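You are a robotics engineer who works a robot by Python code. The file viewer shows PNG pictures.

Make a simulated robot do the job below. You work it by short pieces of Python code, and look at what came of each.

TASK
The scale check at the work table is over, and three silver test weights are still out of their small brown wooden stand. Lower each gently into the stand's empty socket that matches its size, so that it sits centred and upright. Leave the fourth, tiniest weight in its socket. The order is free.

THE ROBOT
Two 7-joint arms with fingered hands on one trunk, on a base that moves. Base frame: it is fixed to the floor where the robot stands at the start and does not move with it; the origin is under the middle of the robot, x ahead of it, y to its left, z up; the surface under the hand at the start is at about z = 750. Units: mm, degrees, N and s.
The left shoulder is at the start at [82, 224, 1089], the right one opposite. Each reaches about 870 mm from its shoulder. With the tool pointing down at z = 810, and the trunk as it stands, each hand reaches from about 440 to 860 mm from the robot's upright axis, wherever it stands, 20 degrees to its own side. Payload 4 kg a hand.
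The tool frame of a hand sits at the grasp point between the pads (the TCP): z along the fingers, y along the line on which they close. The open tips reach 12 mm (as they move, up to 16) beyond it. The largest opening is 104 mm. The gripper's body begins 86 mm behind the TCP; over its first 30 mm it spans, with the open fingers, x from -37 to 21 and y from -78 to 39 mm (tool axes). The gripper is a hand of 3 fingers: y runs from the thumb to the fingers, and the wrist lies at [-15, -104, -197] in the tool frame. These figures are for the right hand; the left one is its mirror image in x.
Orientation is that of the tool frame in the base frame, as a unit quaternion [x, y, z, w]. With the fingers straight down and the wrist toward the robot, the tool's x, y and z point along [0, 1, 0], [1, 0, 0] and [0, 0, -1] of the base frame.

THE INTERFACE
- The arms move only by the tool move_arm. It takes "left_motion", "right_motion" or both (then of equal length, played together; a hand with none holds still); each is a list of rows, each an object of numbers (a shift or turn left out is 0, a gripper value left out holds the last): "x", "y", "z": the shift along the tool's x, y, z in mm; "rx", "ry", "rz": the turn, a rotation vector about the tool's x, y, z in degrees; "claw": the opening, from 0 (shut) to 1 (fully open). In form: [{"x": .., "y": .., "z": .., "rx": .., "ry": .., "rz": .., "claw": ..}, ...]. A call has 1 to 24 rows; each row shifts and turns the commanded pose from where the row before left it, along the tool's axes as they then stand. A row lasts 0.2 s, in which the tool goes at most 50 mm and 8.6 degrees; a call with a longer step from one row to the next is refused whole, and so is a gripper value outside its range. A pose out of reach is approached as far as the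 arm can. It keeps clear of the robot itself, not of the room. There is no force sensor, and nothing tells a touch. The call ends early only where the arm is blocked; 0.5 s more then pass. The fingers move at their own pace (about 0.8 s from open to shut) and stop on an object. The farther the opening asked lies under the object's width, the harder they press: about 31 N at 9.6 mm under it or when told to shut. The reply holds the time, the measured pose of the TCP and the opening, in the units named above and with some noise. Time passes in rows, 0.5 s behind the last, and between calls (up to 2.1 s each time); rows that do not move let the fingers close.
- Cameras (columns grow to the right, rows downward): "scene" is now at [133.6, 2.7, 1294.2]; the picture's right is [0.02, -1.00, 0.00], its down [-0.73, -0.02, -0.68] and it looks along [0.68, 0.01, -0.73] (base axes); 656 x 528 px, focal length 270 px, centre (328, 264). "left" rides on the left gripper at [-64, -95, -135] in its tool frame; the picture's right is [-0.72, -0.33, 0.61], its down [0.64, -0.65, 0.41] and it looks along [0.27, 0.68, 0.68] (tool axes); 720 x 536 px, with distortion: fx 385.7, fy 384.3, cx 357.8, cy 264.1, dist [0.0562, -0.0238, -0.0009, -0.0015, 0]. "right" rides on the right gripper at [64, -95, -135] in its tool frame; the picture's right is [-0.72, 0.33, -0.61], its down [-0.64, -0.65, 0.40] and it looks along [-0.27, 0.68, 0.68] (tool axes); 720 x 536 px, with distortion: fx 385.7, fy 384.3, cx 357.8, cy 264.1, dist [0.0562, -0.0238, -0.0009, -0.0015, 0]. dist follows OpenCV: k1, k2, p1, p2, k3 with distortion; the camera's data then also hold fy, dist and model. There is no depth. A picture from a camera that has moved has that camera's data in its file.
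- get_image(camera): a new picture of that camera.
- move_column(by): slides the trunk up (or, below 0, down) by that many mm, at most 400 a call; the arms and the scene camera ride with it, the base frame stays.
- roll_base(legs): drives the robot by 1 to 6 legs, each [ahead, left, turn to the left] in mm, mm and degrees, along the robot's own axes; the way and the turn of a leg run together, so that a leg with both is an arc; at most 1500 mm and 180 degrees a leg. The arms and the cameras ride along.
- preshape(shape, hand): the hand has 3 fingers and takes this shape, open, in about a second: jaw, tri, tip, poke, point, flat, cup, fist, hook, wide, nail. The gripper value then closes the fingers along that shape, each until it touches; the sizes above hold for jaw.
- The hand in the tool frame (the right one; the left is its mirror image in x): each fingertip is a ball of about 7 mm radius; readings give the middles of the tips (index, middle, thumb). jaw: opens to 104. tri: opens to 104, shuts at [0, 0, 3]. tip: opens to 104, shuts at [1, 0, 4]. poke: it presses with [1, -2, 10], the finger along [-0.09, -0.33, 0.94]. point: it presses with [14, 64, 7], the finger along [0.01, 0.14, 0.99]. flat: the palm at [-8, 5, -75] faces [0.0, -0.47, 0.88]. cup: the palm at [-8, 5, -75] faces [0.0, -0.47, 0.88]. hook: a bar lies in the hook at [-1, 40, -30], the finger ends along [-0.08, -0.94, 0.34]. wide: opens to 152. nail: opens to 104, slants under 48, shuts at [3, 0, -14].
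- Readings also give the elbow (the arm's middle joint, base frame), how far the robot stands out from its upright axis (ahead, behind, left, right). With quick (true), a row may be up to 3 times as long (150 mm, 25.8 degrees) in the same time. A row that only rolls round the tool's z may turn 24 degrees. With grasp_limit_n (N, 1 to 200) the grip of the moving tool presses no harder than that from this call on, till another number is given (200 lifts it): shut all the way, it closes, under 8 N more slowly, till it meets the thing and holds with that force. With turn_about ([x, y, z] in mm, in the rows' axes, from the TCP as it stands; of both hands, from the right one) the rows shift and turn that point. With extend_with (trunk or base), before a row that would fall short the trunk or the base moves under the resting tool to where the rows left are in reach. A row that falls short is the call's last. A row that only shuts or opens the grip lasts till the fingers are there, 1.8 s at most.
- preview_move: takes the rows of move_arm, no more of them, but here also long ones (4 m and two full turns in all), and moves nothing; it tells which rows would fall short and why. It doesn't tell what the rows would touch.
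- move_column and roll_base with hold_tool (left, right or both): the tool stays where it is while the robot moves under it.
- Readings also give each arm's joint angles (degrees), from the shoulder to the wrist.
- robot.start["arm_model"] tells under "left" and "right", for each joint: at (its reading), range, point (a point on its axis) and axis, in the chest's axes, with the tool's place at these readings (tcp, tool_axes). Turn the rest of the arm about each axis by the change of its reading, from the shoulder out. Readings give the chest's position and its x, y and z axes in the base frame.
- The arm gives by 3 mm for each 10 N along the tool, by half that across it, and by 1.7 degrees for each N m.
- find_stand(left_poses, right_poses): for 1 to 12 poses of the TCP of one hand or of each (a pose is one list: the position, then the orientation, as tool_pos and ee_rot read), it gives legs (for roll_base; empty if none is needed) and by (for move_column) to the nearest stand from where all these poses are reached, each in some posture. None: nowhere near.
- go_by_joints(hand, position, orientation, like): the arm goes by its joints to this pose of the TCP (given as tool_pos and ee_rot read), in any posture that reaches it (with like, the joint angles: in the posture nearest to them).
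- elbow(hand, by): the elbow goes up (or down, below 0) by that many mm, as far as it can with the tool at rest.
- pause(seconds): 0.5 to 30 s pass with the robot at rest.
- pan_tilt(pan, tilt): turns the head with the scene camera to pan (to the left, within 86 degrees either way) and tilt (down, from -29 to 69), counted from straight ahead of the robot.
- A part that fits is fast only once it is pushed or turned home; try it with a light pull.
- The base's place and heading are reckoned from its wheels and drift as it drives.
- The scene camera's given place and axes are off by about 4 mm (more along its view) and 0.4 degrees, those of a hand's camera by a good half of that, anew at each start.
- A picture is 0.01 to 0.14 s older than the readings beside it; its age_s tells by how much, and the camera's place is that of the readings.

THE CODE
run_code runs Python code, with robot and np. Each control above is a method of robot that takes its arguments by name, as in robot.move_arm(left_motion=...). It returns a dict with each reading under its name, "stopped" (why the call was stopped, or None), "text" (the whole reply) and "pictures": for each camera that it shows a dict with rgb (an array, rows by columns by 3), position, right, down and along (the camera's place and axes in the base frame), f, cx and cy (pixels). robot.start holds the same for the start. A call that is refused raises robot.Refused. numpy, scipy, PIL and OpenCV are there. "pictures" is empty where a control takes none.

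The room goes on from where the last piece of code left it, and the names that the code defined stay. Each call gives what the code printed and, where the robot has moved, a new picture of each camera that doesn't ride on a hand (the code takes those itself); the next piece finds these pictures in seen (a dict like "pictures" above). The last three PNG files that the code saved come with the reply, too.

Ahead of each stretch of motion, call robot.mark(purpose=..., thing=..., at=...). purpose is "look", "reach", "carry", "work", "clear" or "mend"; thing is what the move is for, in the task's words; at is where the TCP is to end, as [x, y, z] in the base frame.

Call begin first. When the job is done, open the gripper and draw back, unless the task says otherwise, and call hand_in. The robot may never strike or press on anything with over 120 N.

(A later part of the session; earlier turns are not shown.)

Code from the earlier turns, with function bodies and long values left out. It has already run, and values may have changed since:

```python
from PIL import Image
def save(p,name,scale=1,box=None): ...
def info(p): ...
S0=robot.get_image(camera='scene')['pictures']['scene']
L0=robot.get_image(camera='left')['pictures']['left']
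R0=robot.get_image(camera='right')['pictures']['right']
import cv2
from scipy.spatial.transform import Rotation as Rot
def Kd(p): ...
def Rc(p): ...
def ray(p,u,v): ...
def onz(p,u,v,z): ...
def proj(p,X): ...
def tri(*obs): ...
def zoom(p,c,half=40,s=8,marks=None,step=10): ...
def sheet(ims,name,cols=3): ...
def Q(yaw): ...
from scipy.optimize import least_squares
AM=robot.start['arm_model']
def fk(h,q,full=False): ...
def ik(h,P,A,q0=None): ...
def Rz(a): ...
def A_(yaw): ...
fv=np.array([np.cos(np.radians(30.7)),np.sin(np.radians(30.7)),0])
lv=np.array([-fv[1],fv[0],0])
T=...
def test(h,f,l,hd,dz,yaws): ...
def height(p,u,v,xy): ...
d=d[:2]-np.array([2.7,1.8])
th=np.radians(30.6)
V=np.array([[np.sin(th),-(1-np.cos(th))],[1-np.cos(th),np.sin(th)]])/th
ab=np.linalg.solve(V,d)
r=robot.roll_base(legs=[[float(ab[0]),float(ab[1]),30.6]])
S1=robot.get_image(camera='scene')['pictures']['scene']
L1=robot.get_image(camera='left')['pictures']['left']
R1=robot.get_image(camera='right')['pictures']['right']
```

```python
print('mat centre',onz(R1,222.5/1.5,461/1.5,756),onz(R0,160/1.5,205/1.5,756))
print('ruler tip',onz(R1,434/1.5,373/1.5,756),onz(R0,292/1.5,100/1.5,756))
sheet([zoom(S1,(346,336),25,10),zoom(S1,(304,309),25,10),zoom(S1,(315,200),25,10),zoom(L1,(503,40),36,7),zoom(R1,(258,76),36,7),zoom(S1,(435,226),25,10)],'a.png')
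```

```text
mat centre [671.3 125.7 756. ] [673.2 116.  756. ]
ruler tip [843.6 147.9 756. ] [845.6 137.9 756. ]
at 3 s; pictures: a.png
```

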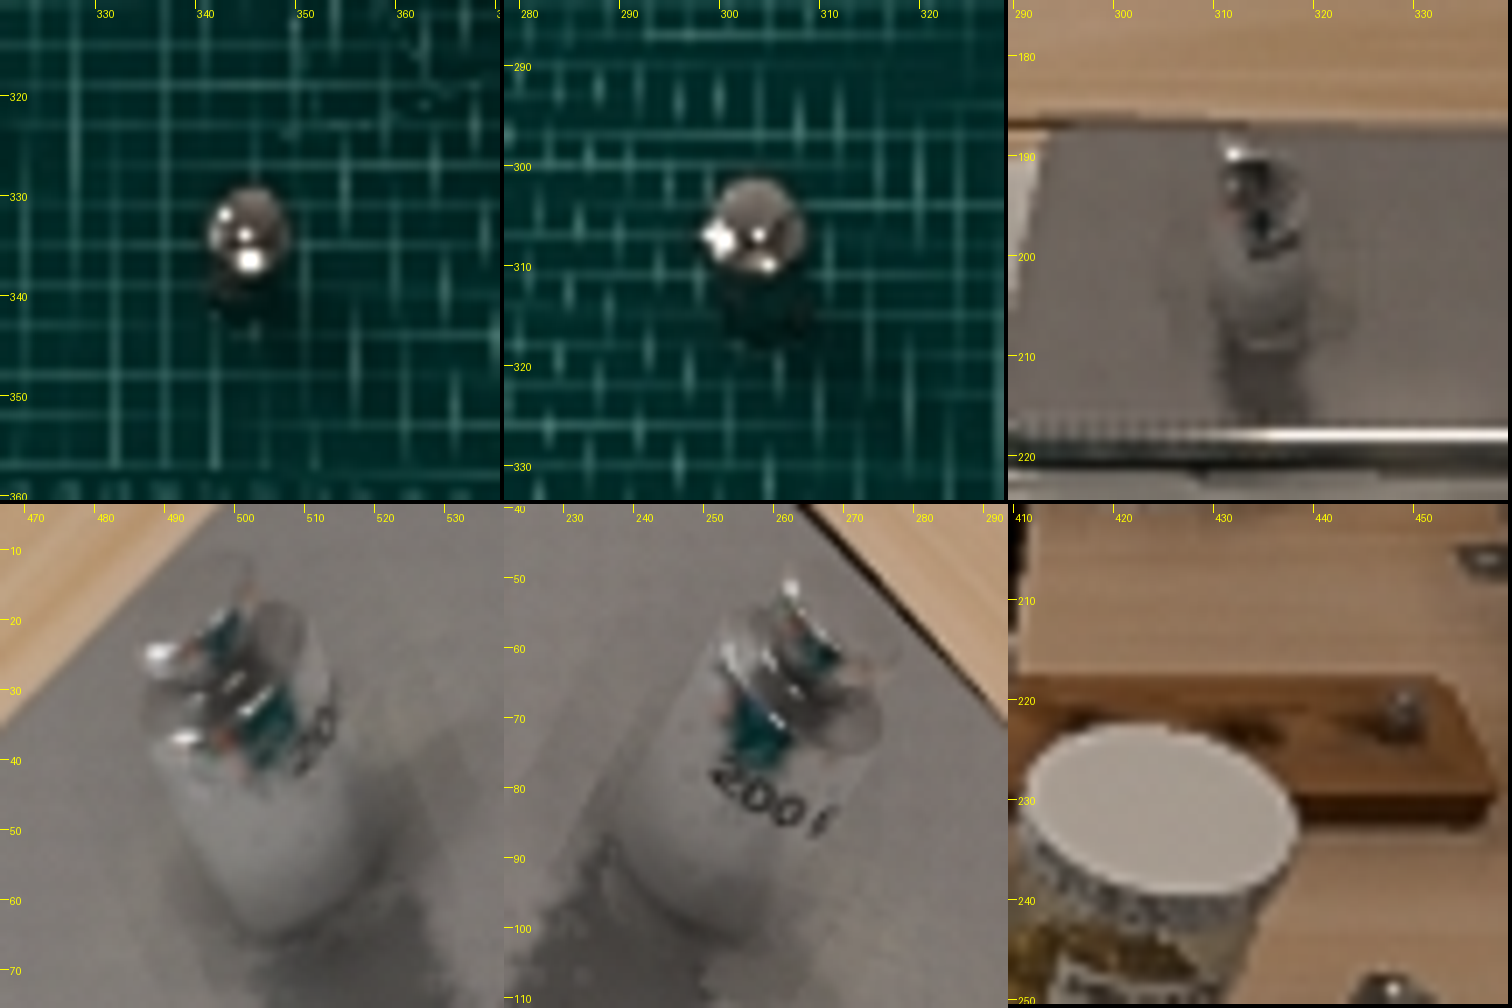

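```python
last=r
def pose(rd=None):
    rd=rd or last
    return np.array(rd['right_tool_pos'],float),Rot.from_quat(rd['right_ee_rot'])
cmdP,cmdR=pose()
def toolR_from_cam(p):
    return None
def make_rows(pts,R1=None,claw=None,vmax=40,n=None,claw_from=None,ease=True):
    """smooth path from the commanded pose through pts"""
    P=np.array([cmdP]+[np.array(p,float) for p in pts])
    if len(P)>2:
        for _ in range(4):
            Qn=[P[0]]
            for i in range(len(P)-1):
                a,b=P[i],P[i+1]
                if i>0:Qn.append(.75*a+.25*b)
                if i<len(P)-2:Qn.append(.25*a+.75*b)
            Qn.append(P[-1]);P=np.array(Qn)
    s=np.r_[0,np.cumsum(np.linalg.norm(np.diff(P,axis=0),axis=1))];Lg=s[-1]
    R1=cmdR if R1 is None else R1
    rv=(cmdR.inv()*R1).as_rotvec()
    def prof(n):
        k=np.arange(n)+.5;w=np.minimum(1,np.minimum(k/1.8,(n-k)/2.5)) if ease else np.ones(n);return np.cumsum(w)/w.sum()
    if n is None:
        n=1
        while (np.diff(np.r_[0,prof(n)]).max()*Lg>vmax or np.diff(np.r_[0,prof(n)]).max()*np.degrees(np.linalg.norm(rv))>7) and n<24:n+=1
    rows=[];p0=cmdP.copy();r0=cmdR;path=[]
    for i,t in enumerate(prof(n)):
        p=np.array([np.interp(t*Lg,s,P[:,j]) for j in range(3)]) if Lg>0 else p0
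        rr=cmdR*Rot.from_rotvec(rv*t)
        d=r0.inv().apply(p-p0);w=np.degrees((r0.inv()*rr).as_rotvec())
        row=dict(zip(['x','y','z','rx','ry','rz'],[round(float(a),3) for a in np.r_[d,w]]))
        if claw is not None: row['claw']=float(claw if claw_from is None else claw_from+(claw-claw_from)*t)
        rows.append(row);p0=p;r0=rr;path.append(p)
    return rows,p0,r0,np.array(path)
def go(pts,R1=None,claw=None,vmax=40,n=None,claw_from=None,ease=True,**kw):
    global cmdP,cmdR,last
    rows,p,rr,path=make_rows(pts,R1,claw,vmax,n,claw_from,ease)
    last=robot.move_arm(right_motion=rows,**kw)
    cmdP,cmdR=p,rr
    report();return last
def report():
    P,R=pose()
    print('t',last['clock'],'stopped',last['stopped'],'pos',P,'err',P-cmdP,'roterr',np.round(np.degrees((R*cmdR.inv()).as_rotvec()),2).tolist(),'open',last['right_opening'],'tips',last['right_fingertips'],'q',last['right_joint angles'])
def snap(cam='right',n=4):
    rs=[robot.get_image(camera=cam) for _ in range(n)];ps=[x['pictures'][cam] for x in rs];p=dict(ps[0])
    p['rgb']=np.mean([np.asarray(x['rgb'],float) for x in ps],0).round().astype(np.uint8)
    for k in('position','right','down','along'):p[k]=np.mean([x[k] for x in ps],0)
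    p['sd']=np.std([x['position'] for x in ps],0)
    if 'right_tool_pos' in rs[0]:
        p['tcp']=np.mean([x['right_tool_pos'] for x in rs],0);p['quat']=np.mean([x['right_ee_rot'] for x in rs],0)
    return p
RG=Rot.from_quat(Q(31.5))
rows,_,_,path=make_rows([[546.5,51.5,835]],RG,0.45,claw_from=1.0);print(path)
print(robot.preview_move(right_motion=rows)['text'])
robot.mark(purpose='reach',thing='small silver test weight',at=[546.5,51.5,775])
go([[546.5,51.5,835]],RG,0.45,claw_from=1.0)
R2=snap();print(info(R2));save(R2,'r.png',2)
```

```text
[[656.5  29.  981.3]
 [636.7  33.1 955. ]
 [613.   37.9 923.4]
 [589.2  42.8 891.8]
 [565.5  47.6 860.3]
 [551.2  50.5 841.3]
 [546.5  51.5 835. ]]
every row is in reach
right fingertips at the last pose, as now bent (base frame): [[593.0, 85.0, 833.0], [602.0, 71.0, 832.0], [496.0, 19.0, 834.0]]
t 5.0 stopped None pos [546.   49.7 836.1] err [-0.5 -1.8  1.1] roterr [-0.1, 0.06, 0.09] open 45.6 tips [[6.2, 29.9, 4.6], [-10.4, 31.7, 4.1], [-0.2, -30.3, 2.6]] q [63.5, 40.2, -70.0, 137.3, 37.1, -105.4, 98.8]
{'position': [431.8, 55.8, 969.6], 'right': [0.6547, -0.4424, 0.6128], 'down': [-0.2225, -0.8877, -0.4031], 'along': [0.7223, 0.1276, -0.6797], 'f': 385.7, 'cx': 357.8, 'cy': 264.1, 'fy': 384.3, 'dist': [0.0562, -0.0238, -0.0009, -0.0015, 0.0], 'model': 'radial', 'age_s': 0.046, 'sd': [0.0, 0.0, 0.0]}
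at 5 s; pictures: scene, r.png
```

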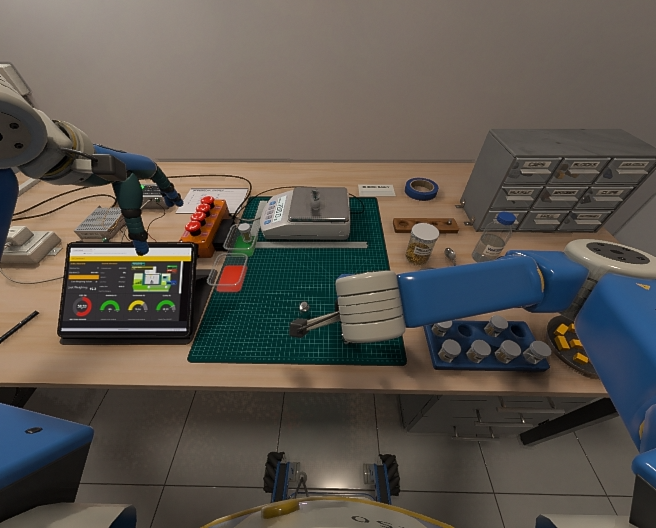

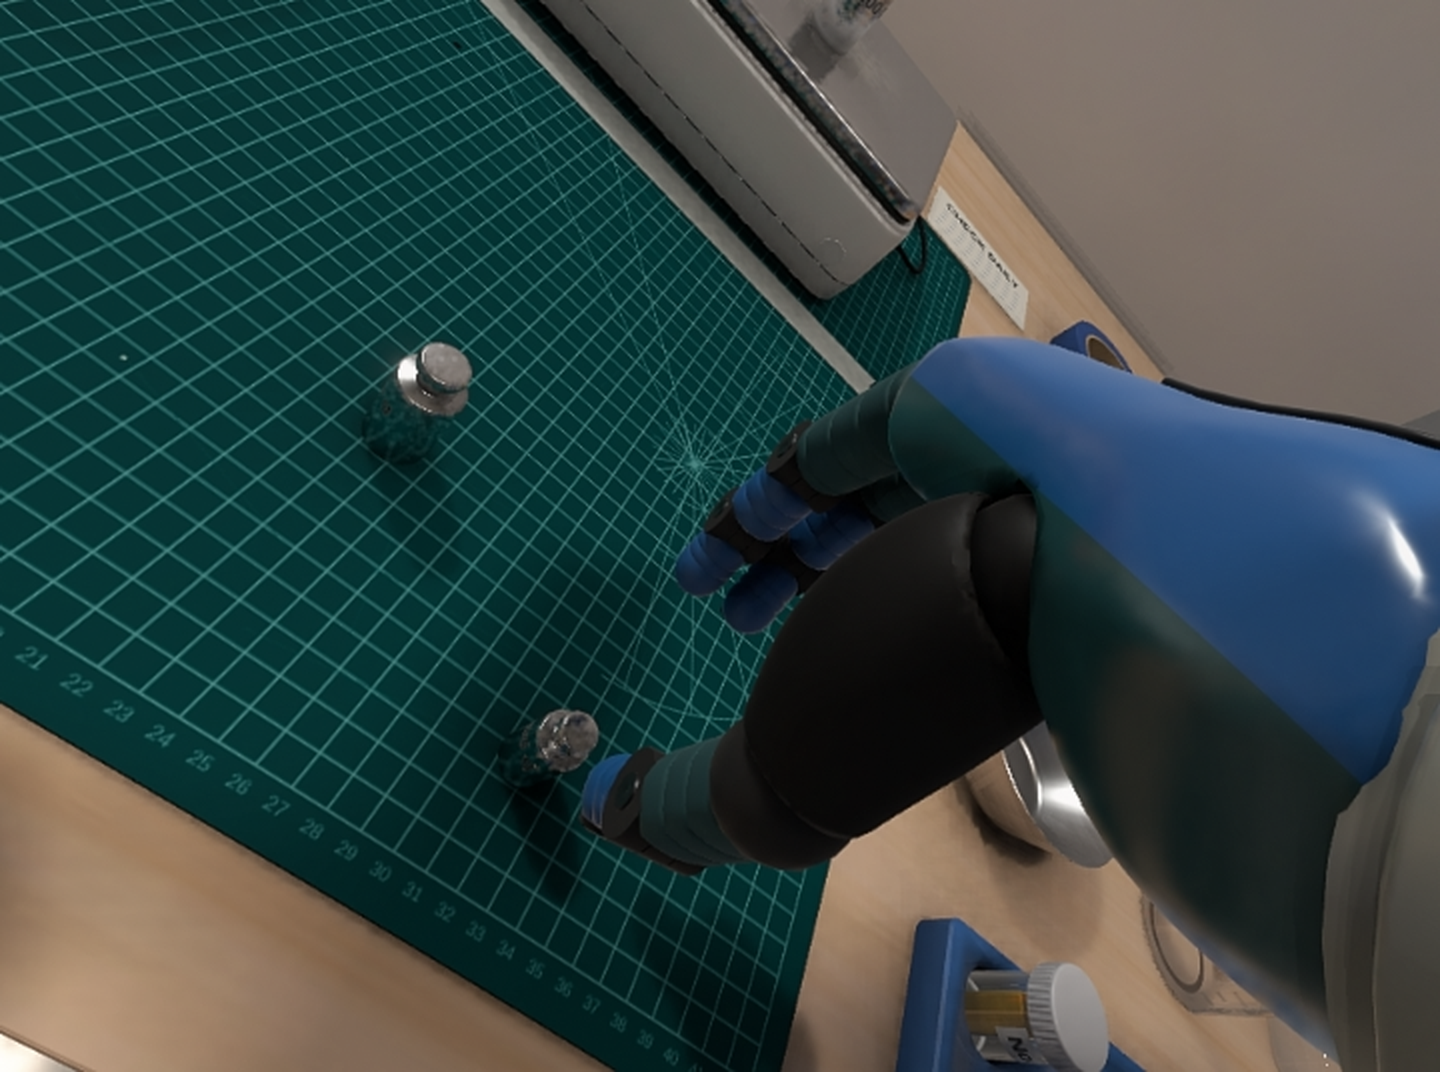

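```python
S2=snap('scene')
print(R2.keys())
P,R=pose()
tips=P+R.apply(last['right_fingertips'])
def sph(p,c,r,n=40):
    o=np.array(p['position']);d=c-o;d/=np.linalg.norm(d);a=np.cross(d,[0,0,1.]);a/=np.linalg.norm(a);b=np.cross(d,a)
    t=np.linspace(0,2*np.pi,n,endpoint=False);return proj(p,c+r*(np.outer(np.cos(t),a)+np.outer(np.sin(t),b)))
def circ(c,r,n=48):
    t=np.linspace(0,2*np.pi,n,endpoint=False);return np.array(c,float)+r*np.c_[np.cos(t),np.sin(t),0*t]
def bright(p,g=0.6):
    q=dict(p);q['rgb']=(255*(np.asarray(p['rgb'])/255.)**g).astype(np.uint8);return q
m=np.vstack([sph(R2,t,7) for t in tips])
print('mat centre',tri((R1,222.5/1.5,461/1.5),(R2,696/2-.25,464/2-.25)))
B=bright(R2)
sheet([zoom(B,(365,290),40,9,m),zoom(B,(305,398),40,9,m),zoom(B,(275,373),40,9),zoom(B,(208,200),40,9)],'a.png',2)
```

```text
dict_keys(['position', 'right', 'down', 'along', 'f', 'cx', 'cy', 'fy', 'dist', 'model', 'age_s', 'rgb', 'sd'])
mat centre (array([673.9, 127.5, 748.3]), [0.2, 0.2])
at 5 s; pictures: a.png
```

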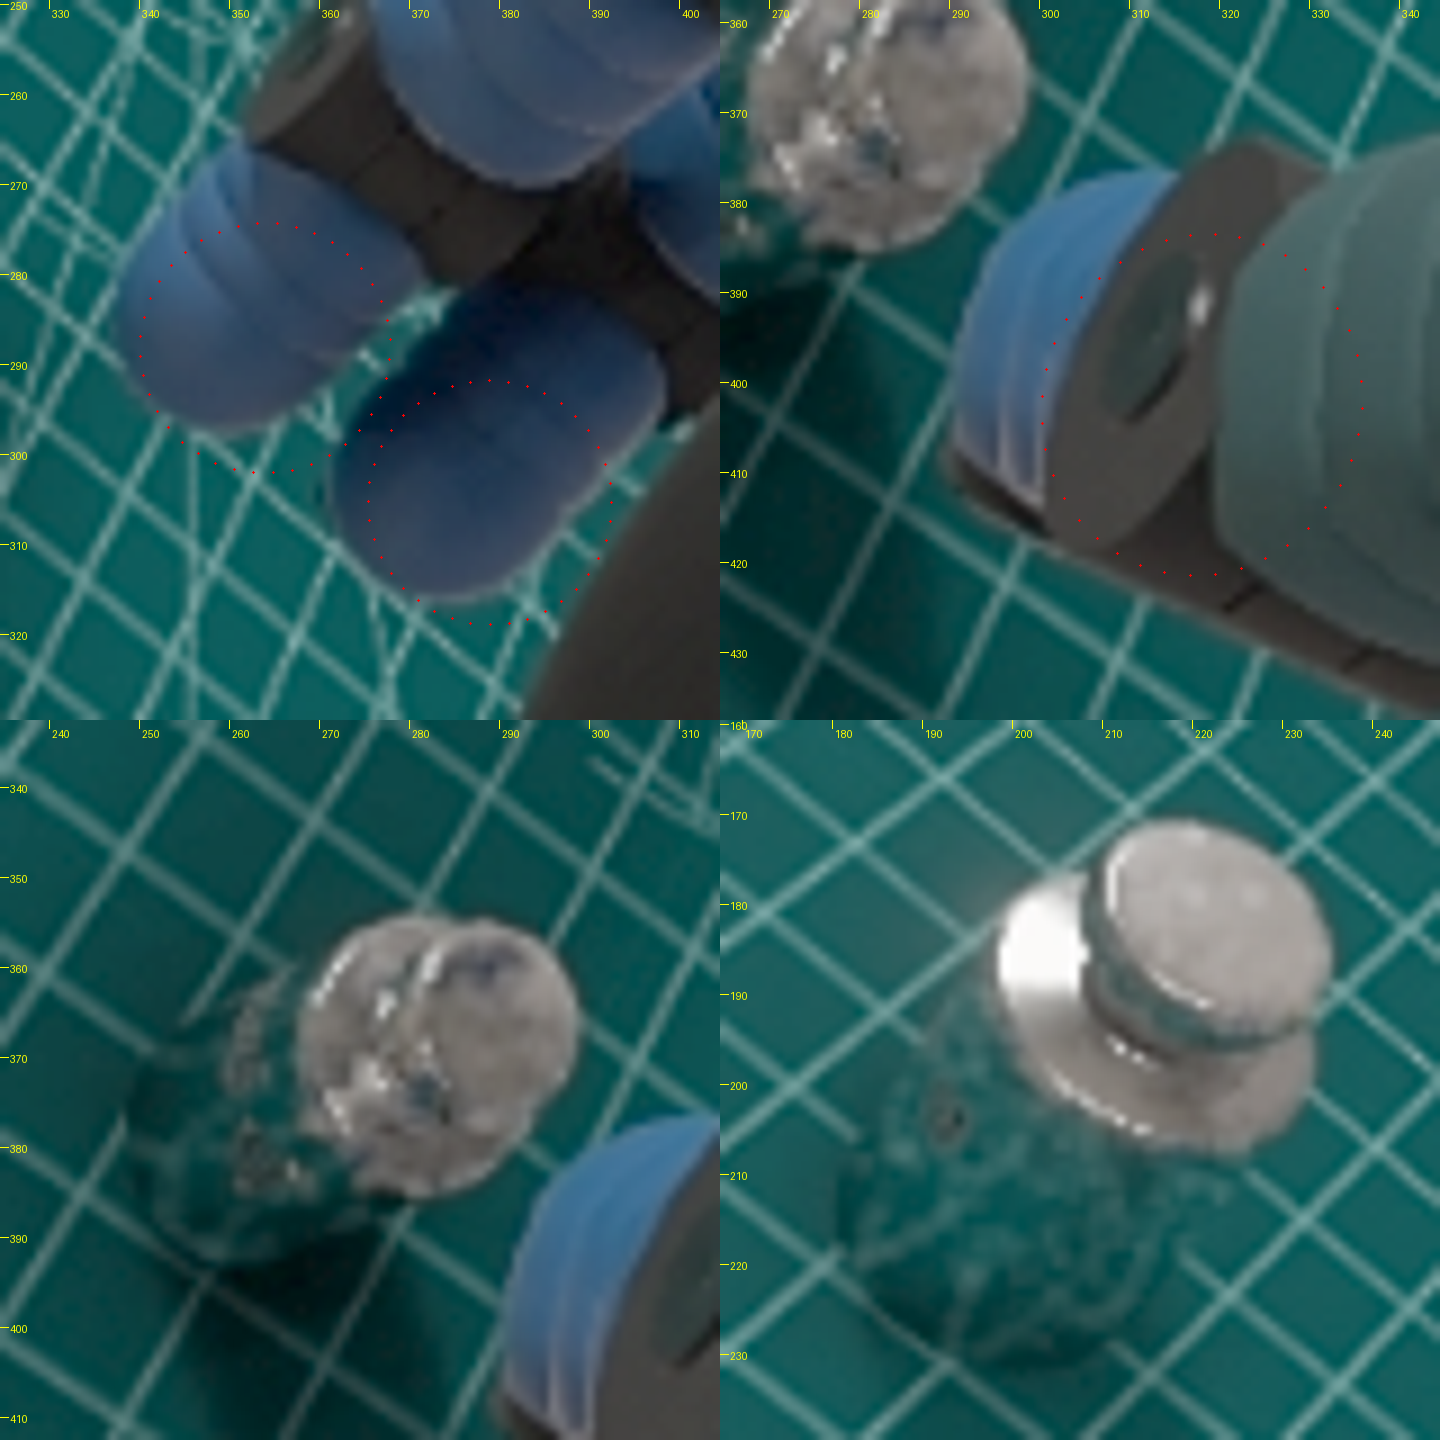

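```python
from scipy import ndimage as ndi
def rect(p,c,z,ang,W,H,res=0.25,raw=False):
    """top view; centre c; up = direction ang"""
    f=np.array([np.cos(np.radians(ang)),np.sin(np.radians(ang)),0]);l=np.array([-f[1],f[0],0])
    a=(np.arange(int(W/res))-(W/res-1)/2)*res;b=(np.arange(int(H/res))-(H/res-1)/2)*res
    A,Bb=np.meshgrid(a,b);X=np.array([c[0],c[1],z])-A[...,None]*l-Bb[...,None]*f
    cc=(X-np.array(p['position']))@Rc(p).T;K,d=Kd(p)
    x=cc[...,0]/cc[...,2];y=cc[...,1]/cc[...,2];r2=x*x+y*y;k=1+d[0]*r2+d[1]*r2*r2
    xd=x*k+2*d[2]*x*y+d[3]*(r2+2*x*x);yd=y*k+d[2]*(r2+2*y*y)+2*d[3]*x*y
    u=K[0,0]*xd+K[0,2];v=K[1,1]*yd+K[1,2];bad=(r2>2.2)|(cc[...,2]<0);u[bad]=-9;v[bad]=-9
    return cv2.remap(np.asarray(p['rgb']),u.astype(np.float32),v.astype(np.float32),cv2.INTER_CUBIC)
ims=[Image.fromarray(rect(bright(p),(620,160) if k>=2 else (622,150),752,31,460,340,0.6)) for k,p in enumerate([R0,L0,R1,R2])]
sheet(ims,'a.png',2)
```

```text
at 5 s; pictures: a.png
```

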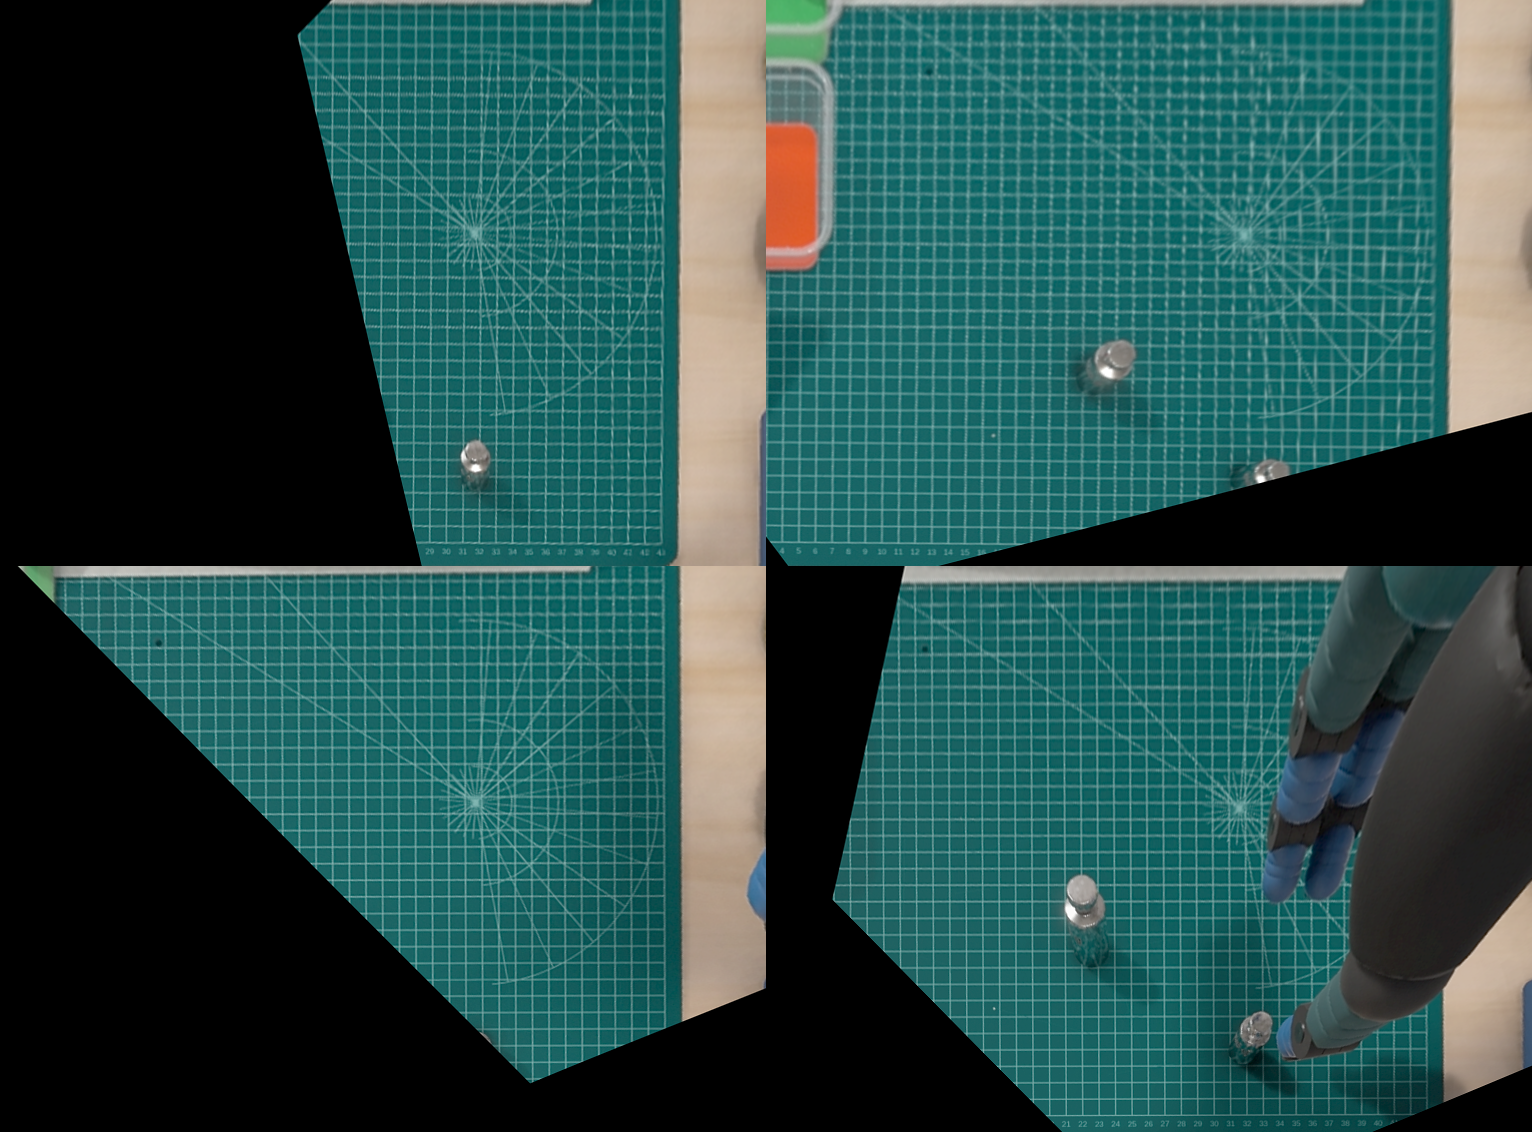

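```python
def gridfit(p,c0,z=750.,ang=31.2,W=460,H=340,centre=(620,160),verbose=True):
    res=0.25
    im=rect(p,centre,z,ang,W,H,res).astype(np.float32)
    g=im[...,1]
    mat=((im[...,1]>im[...,0]*1.25)&(im[...,1]>25)&(abs(im[...,2]-im[...,1])<0.14*im[...,1])).astype(np.float32)
    ok=ndi.uniform_filter(mat,41)>0.93
    gh=g-ndi.uniform_filter(g,40)
    rv=ndi.gaussian_filter1d(ndi.uniform_filter1d(gh,40,axis=0),2,axis=1)   # vertical lines
    rh=ndi.gaussian_filter1d(ndi.uniform_filter1d(gh,40,axis=1),2,axis=0)
    sc=np.maximum(rv,0)*np.maximum(rh,0)
    mx=(sc==ndi.maximum_filter(sc,25))&ok&(rv>1.5)&(rh>1.5)
    ys,xs=np.nonzero(mx);pts=[]
    for y,x in zip(ys,xs):
        if x<3 or y<3 or x>sc.shape[1]-4 or y>sc.shape[0]-4: continue
        a,b,c=rv[y,x-2],rv[y,x],rv[y,x+2];dx=(a-c)/(a-2*b+c)
        a,b,c=rh[y-2,x],rh[y,x],rh[y+2,x];dy=(a-c)/(a-2*b+c)
        if abs(dx)<2 and abs(dy)<2: pts.append((x+dx,y+dy))
    pts=np.array(pts)
    f=np.array([np.cos(np.radians(ang)),np.sin(np.radians(ang)),0]);l=np.array([-f[1],f[0],0])
    ab=(pts-(np.array(sc.shape[::-1])-1)/2)*res
    X=np.array([centre[0],centre[1],z])-ab[:,:1]*l-ab[:,1:]*f
    uv=proj(p,X)
    s=np.argmin(np.linalg.norm(X[:,:2]-np.array(c0),axis=1));d=ab-ab[s];dist=np.linalg.norm(d,axis=1)
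    pred=d/10
    for rad in (35,60,100,150,220,600):
        idx=np.round(pred);sel=(dist<rad)&(np.abs(pred-idx).max(1)<(0.2 if rad<70 else .08))
        Hh,_=cv2.findHomography(d[sel],idx[sel],0);pred=cv2.perspectiveTransform(d[None],Hh)[0]
    idx=np.round(pred);sel=np.abs(pred-idx).max(1)<.05
    obj=X[s]-10*idx[:,:1]*l-10*idx[:,1:]*f
    K,dd=Kd(p);r0=cv2.Rodrigues(Rc(p))[0];t0=(-Rc(p)@np.array(p['position'])).reshape(3,1)
    _,rvv,tv=cv2.solvePnP(obj[sel],uv[sel],K,dd,r0.copy(),t0.copy(),True)
    Rm=cv2.Rodrigues(rvv)[0];C=(-Rm.T@tv).ravel()
    e=cv2.projectPoints(obj[sel],rvv,tv,K,dd)[0][:,0]-uv[sel]
    dr=np.degrees(Rot.from_matrix(Rm.T@Rc(p)).as_rotvec())
    if verbose: print('n',sel.sum(),'rms',e.std().round(2),'height over mat',(C[2]-z).round(2),'mat z',(p['position'][2]-(C[2]-z)).round(2),'rot corr (f,l,z)',np.round([dr@f,dr@l,dr[2]],2).tolist())
    return dict(C=C,R=Rm,dr=dr,z=z)
g0=gridfit(R0,(600,60));g1=gridfit(R1,(600,160));g2=gridfit(R2,(520,110));gl0=gridfit(L0,(520,210));gl1=gridfit(L1,(520,240))
```

```text
n 606 rms 0.1 height over mat 375.77 mat z 748.83 rot corr (f,l,z) [-0.18, 0.12, 0.49]
n 675 rms 0.08 height over mat 375.36 mat z 749.84 rot corr (f,l,z) [-0.19, 0.09, -0.01]
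n 750 rms 0.08 height over mat 220.65 mat z 748.95 rot corr (f,l,z) [-0.28, 0.01, -0.09]
n 1120 rms 0.11 height over mat 404.43 mat z 750.47 rot corr (f,l,z) [0.04, 0.18, 0.69]
n 591 rms 0.07 height over mat 404.49 mat z 750.21 rot corr (f,l,z) [0.02, 0.27, 0.15]
at 5 s; pictures: none, as the robot has not moved
```

```python
CAMR=np.array([[-0.72,0.33,-0.61],[-0.64,-0.65,0.40],[-0.27,0.68,0.68]])
# camera axes in the tool frame, from the readings
camT=Rc(R2)@R.as_matrix();print(np.round(camT,4).tolist(), R.inv().apply(np.array(R2['position'])-P))
ROTC=Rot.from_rotvec(np.radians([0.07,-0.22,0.0]));OFF=np.zeros(3)
def cor(p):
    q=dict(p);Rt=Rc(p).T@camT   # tool rotation
    u,_,vt=np.linalg.svd(Rt);Rt=u@vt
    Rn=(Rt@ROTC.as_matrix()@Rt.T@Rc(p).T).T
    q['right'],q['down'],q['along']=Rn;q['position']=np.array(p['position'])+Rt@OFF;q['Rt']=Rt;return q
c2=cor(R2)
for t,uv in zip(tips[:2],[(350,285),(374,303.5)]):
    o,rr=ray(c2,*uv);d=(t-o)-((t-o)@rr)*rr;print('tip offset in tool frame',R.inv().apply(d))
ZM=749.0
for nm,base,top in [('small',(263.5,377.5),(290,365.5)),('mid',(198.5,214.5),(223,181.8))]:
    b=onz(c2,*base,ZM);print(nm,b,height(c2,*top,b[:2]))
def wmodel(b,D,Hb,Dk,H):
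    b=np.array(b,float);return np.vstack([circ(b,D/2),circ(b+[0,0,Hb],D/2),circ(b+[0,0,H],Dk/2)])
bs=onz(c2,263.5,377.5,ZM);bm=onz(c2,198.5,214.5,ZM)
sheet([zoom(B,(275,373),36,10,proj(c2,wmodel(bs,18,21,11,32))),zoom(B,(208,200),36,10,proj(c2,wmodel(bm,22,28,14,41)))],'a.png',2)
```

```text
[[-0.7204, 0.3249, -0.6127], [-0.6392, -0.6538, 0.4049], [-0.269, 0.6833, 0.6788]] [  64.9  -94.3 -133.4]
tip offset in tool frame [-1.9 -0.3 -0.6]
tip offset in tool frame [-1.8  0.3 -1.2]
small [548.3  49.1 749. ] [548.3  49.1 780.8]
mid [553.2 160.6 749. ] [553.7 160.1 788.7]
at 5 s; pictures: a.png
```

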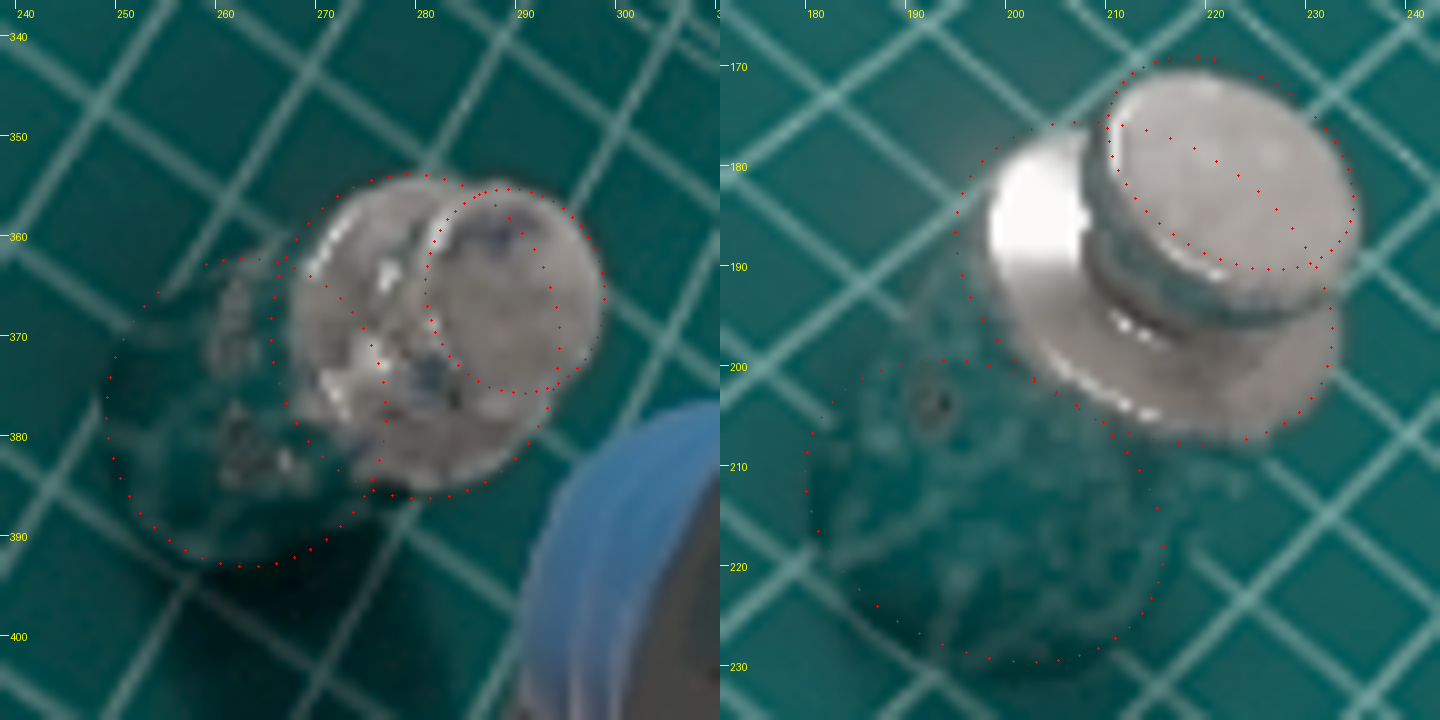

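```python
def withgrid(p,g):
    q=dict(p);dr=Rot.from_rotvec(np.radians([g['dr'][0],g['dr'][1],0]));q['right'],q['down'],q['along']=dr.apply(Rc(p));q['position']=np.array(p['position'])+[0,0,(g['C'][2]-g['z'])+749-p['position'][2]];return q
r0=withgrid(R0,g0);l0=withgrid(L0,gl0)
# align l0 on r0 by the mat centre
sh=onz(r0,160/1.5,205/1.5,749)-onz(l0,818/1.5,271/1.5,749);print(sh);l0['position']=l0['position']+sh
print('stand',tri((l0,426,80),(r0,264.5,48.5)),tri((l0,452,77.5),(r0,262.5,72)),tri((l0,455.5,83.5),(r0,260,79)),tri((l0,446,65.5),(r0,280,68)))
def con(p,lo=20,hi=170):
    q=dict(p);q['rgb']=np.clip((np.asarray(p['rgb'],float)-lo)*255/(hi-lo),0,255).astype(np.uint8);return q
sheet([zoom(con(L0,10,150),(455,50),42,10),zoom(con(R0,10,150),(280,68),28,15),zoom(con(R0,10,150),(350,110),21,20),zoom(con(S2,10,130),(425,226),38,11)],'a.png',2)
```

```text
[3.5 3.  0. ]
stand (array([979.5, 111.3, 765.1]), [0.8, 0.8]) (array([933.4,  86. , 764.2]), [1.0, 1.0]) (array([937.8,  85.1, 748.7]), [0.6, 0.6]) (array([968.5,  76.5, 766. ]), [0.5, 0.5])
at 5 s; pictures: a.png
```

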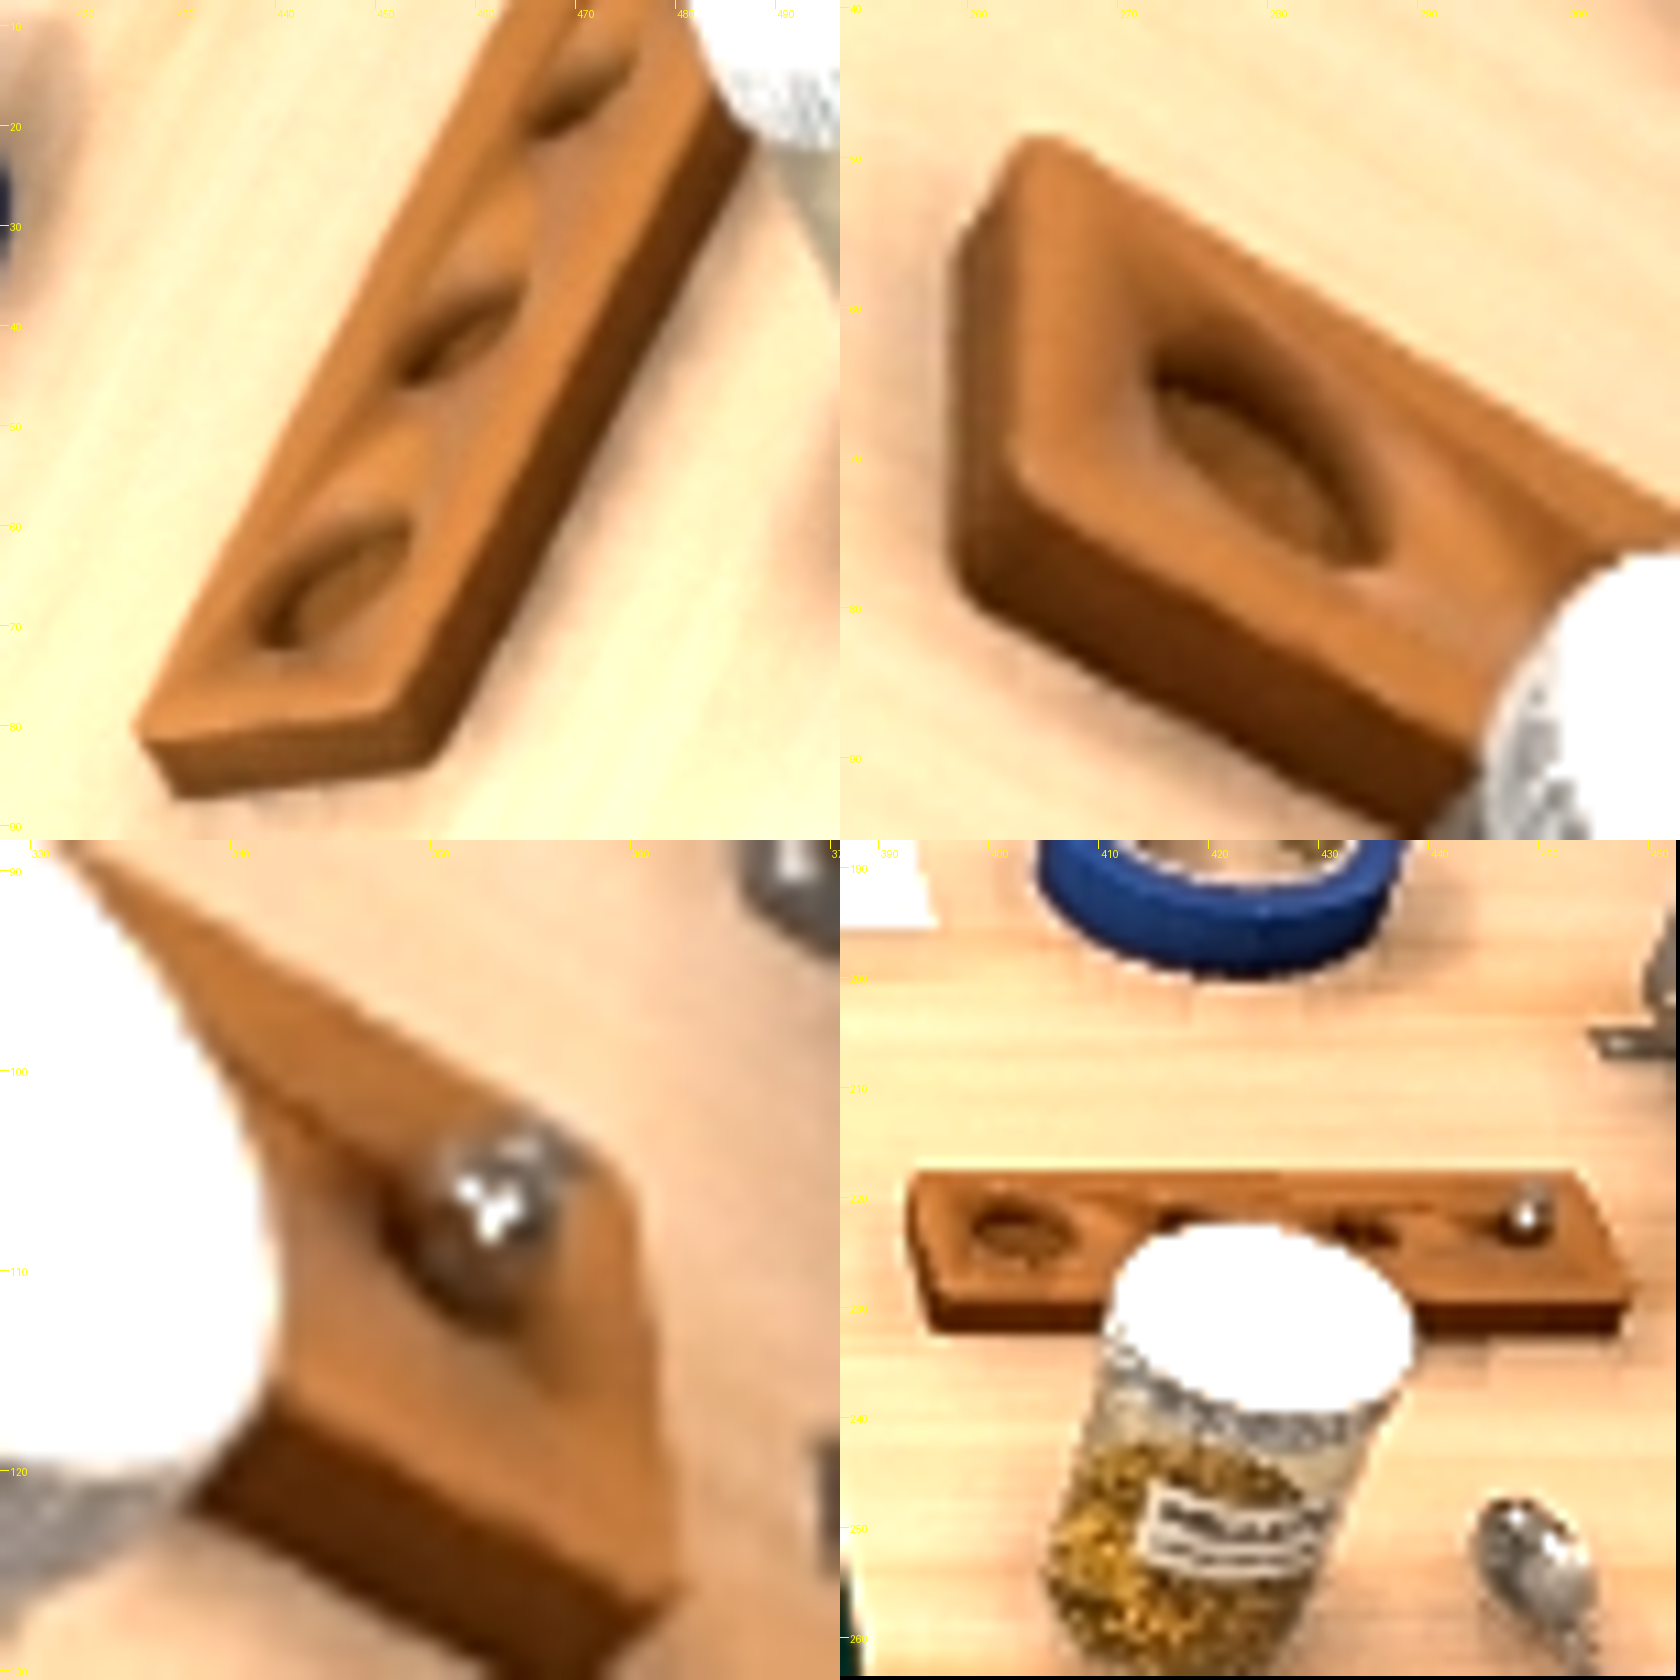

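```python
OFF=np.array([-1.8,0,-1.0]);ZM=750.
CP=np.array([64,-95.2,-134.9])
camT=np.array([[-0.7196,0.3274,-0.6122],[-0.6405,-0.6533,0.4036],[-0.2678,0.6827,0.6798]])
for p in (R0,R1): print(np.round(Rc(p)@Rot.from_quat([.70711,.70711,0,0] if p is R0 else Q(31.45)).as_matrix(),4).tolist())
def tcp(p):
    q=cor(p);return np.array(p['position'])-q['Rt']@CP,Rot.from_matrix(q['Rt'])
Pa,Ra=tcp(R2);print(Pa,np.round(np.degrees((Ra*RG.inv()).as_rotvec()),2).tolist())
c2=cor(R2)
bs=onz(c2,263.5,377.5,ZM);bm=onz(c2,198.7,215,ZM);print(bs,bm)
cmdP=Pa.copy()
tg=bs-RG.apply([-2.2,1.3,0]);tg[2]=770.8;print(tg)
robot.mark(purpose='reach',thing='small silver test weight',at=tg.tolist())
go([tg+[0,0,25],tg],claw=0.36,claw_from=0.45,vmax=22)
R3=snap();print(tcp(R3)[0]);save(R3,'r.png',2)
c3=cor(R3)
zoom(bright(R3),(340,345),70,7,proj(c3,wmodel(bs,18,22,11,32))).save('a.png')
```

```text
[[-0.7194, 0.3274, -0.6126], [-0.6408, -0.6532, 0.4033], [-0.2681, 0.6827, 0.6797]]
[[-0.719, 0.3267, -0.6135], [-0.6408, -0.6534, 0.4031], [-0.2692, 0.6828, 0.6792]]
[546.5  50.8 834.7] [-0.04, -0.02, -0.02]
[549.2  47.5 750. ] [554.2 158.7 750. ]
[547.   48.7 770.8]
t 6.4 stopped None pos [547.2  48.3 772.8] err [ 0.2 -0.4  2. ] roterr [-0.16, -0.04, -0.07] open 38.0 tips [[6.4, 24.8, 3.4], [-11.2, 25.8, 4.0], [0.1, -26.1, 3.0]] q [58.3, 39.5, -78.1, 133.2, 26.7, -99.5, 99.5]
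[546.1  48.7 772. ]
at 6 s; pictures: scene, r.png, a.png
```

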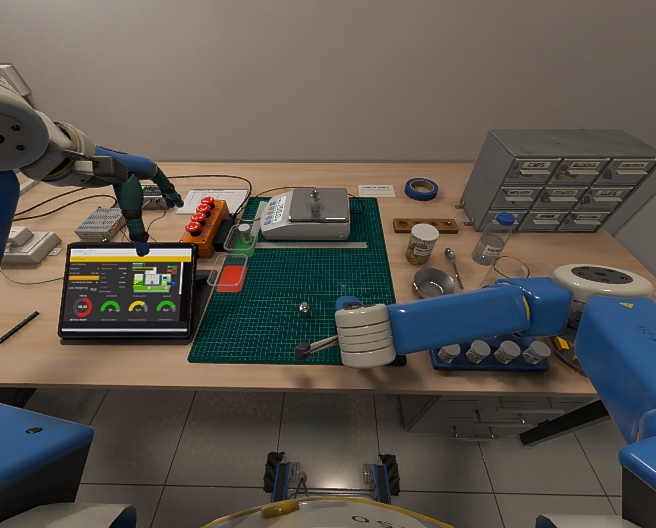

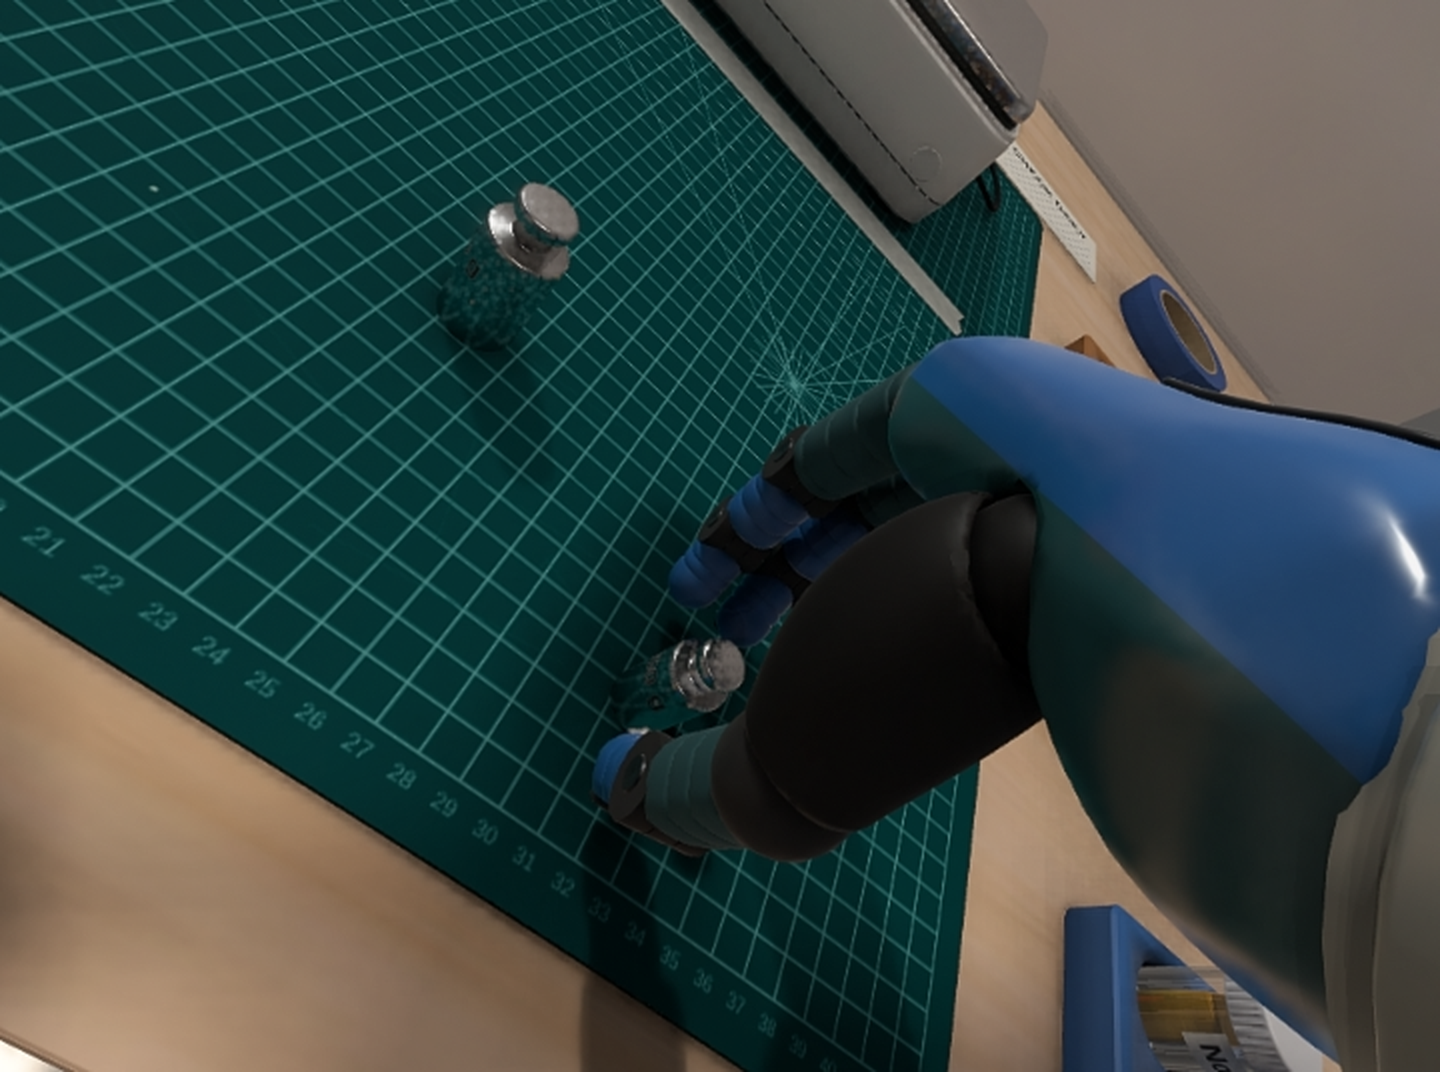

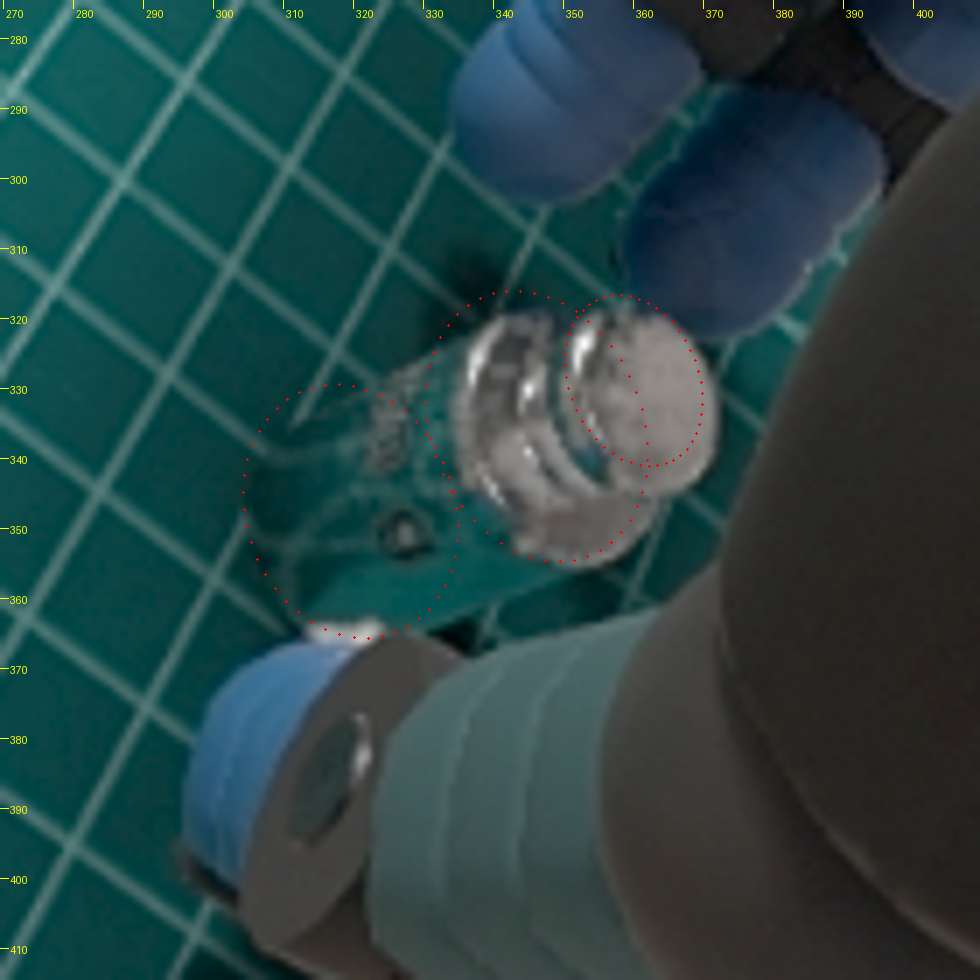

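```python
g3=gridfit(R3,(520,110),W=300,H=240,centre=(580,130))
def gcam(p,g):
    q=dict(p);q['right'],q['down'],q['along']=g['R'];q['position']=g['C'];return q
G2=gcam(R2,g2);G3=gcam(R3,g3)
print(G2['position']-cor(R2)['position'],G3['position']-cor(R3)['position'])
print('mat centre',onz(G2,696/2-.25,464/2-.25,750),onz(G3,795/2-.25,385/2-.25,750))
print('white dot',onz(G2,124/2-.25,357/2-.25,750),onz(G3,154/2-.25,188/2-.25,750))
for G,uv in ((G2,(290,365.5)),(G3,(361.8,332.3))):print(onz(G,*uv,782),onz(G,*uv,783))
# camera model fixed in the tool frame
def toolcam(p):
    q=dict(p);q['right'],q['down'],q['along']=(ROTC.as_matrix()@camT.T).T;q['position']=CP+OFF;return q
TC=toolcam(R3)
hz=g3['C'][2]-750+TC['position'][2];print('mat in tool z',hz,'knob in tool',onz(TC,361.8,332.3,hz-32))
```

```text
n 374 rms 0.08 height over mat 157.25 mat z 749.45 rot corr (f,l,z) [-0.16, 0.02, -0.1]
[-2.   2.4  0. ] [-1.5  1.9 -0.5]
mat centre [673.1 126.7 750. ] [672.5 125.2 750. ]
white dot [490.7 192.  750. ] [490.6 190.6 750. ]
[547.5  49.7 782. ] [546.9  49.7 783. ]
[547.2  47.8 782. ] [546.3  47.8 783. ]
mat in tool z 21.348091016861048 knob in tool [ -3.7   0.6 -10.7]
at 6 s; pictures: none, as the robot has not moved
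```

```python
def rowsgo(rows,**kw):
    global cmdP,cmdR,last
    last=robot.move_arm(right_motion=rows,**kw)
    for w in rows:
        cmdP=cmdP+cmdR.apply([w.get(k,0) for k in 'xyz']);cmdR=cmdR*Rot.from_rotvec(np.radians([w.get(k,0) for k in('rx','ry','rz')]))
    report()
rowsgo([{'x':-1.3,'y':-0.5,'z':0.7,'claw':0.27},{'claw':0.0}],grasp_limit_n=7)
R4=snap();print(tcp(R4)[0])
g4=gridfit(R4,(520,110),W=300,H=240,centre=(580,130))
hz=g4['C'][2]-750+TC['position'][2];print(hz)
zoom(bright(R4),(340,345),70,7,proj(TC,wmodel([-2.2,1.3,hz],18,-22,11,-32))).save('a.png')
```

```text
t 8.1 stopped None pos [547.5  47.2 771.4] err [ 0.3 -0.2  1.3] roterr [-0.16, -0.04, -0.07] open 10.8 tips [[6.2, 10.8, 4.1], [-10.9, 6.9, 4.3], [0.1, -18.3, 2.6]] q [58.2, 39.8, -78.1, 133.4, 26.5, -99.4, 99.5]
[547.7  47.4 773.2]
n 381 rms 0.09 height over mat 156.82 mat z 750.88 rot corr (f,l,z) [-0.08, 0.07, -0.06]
20.921178289125322
at 8 s; pictures: scene, a.png
```

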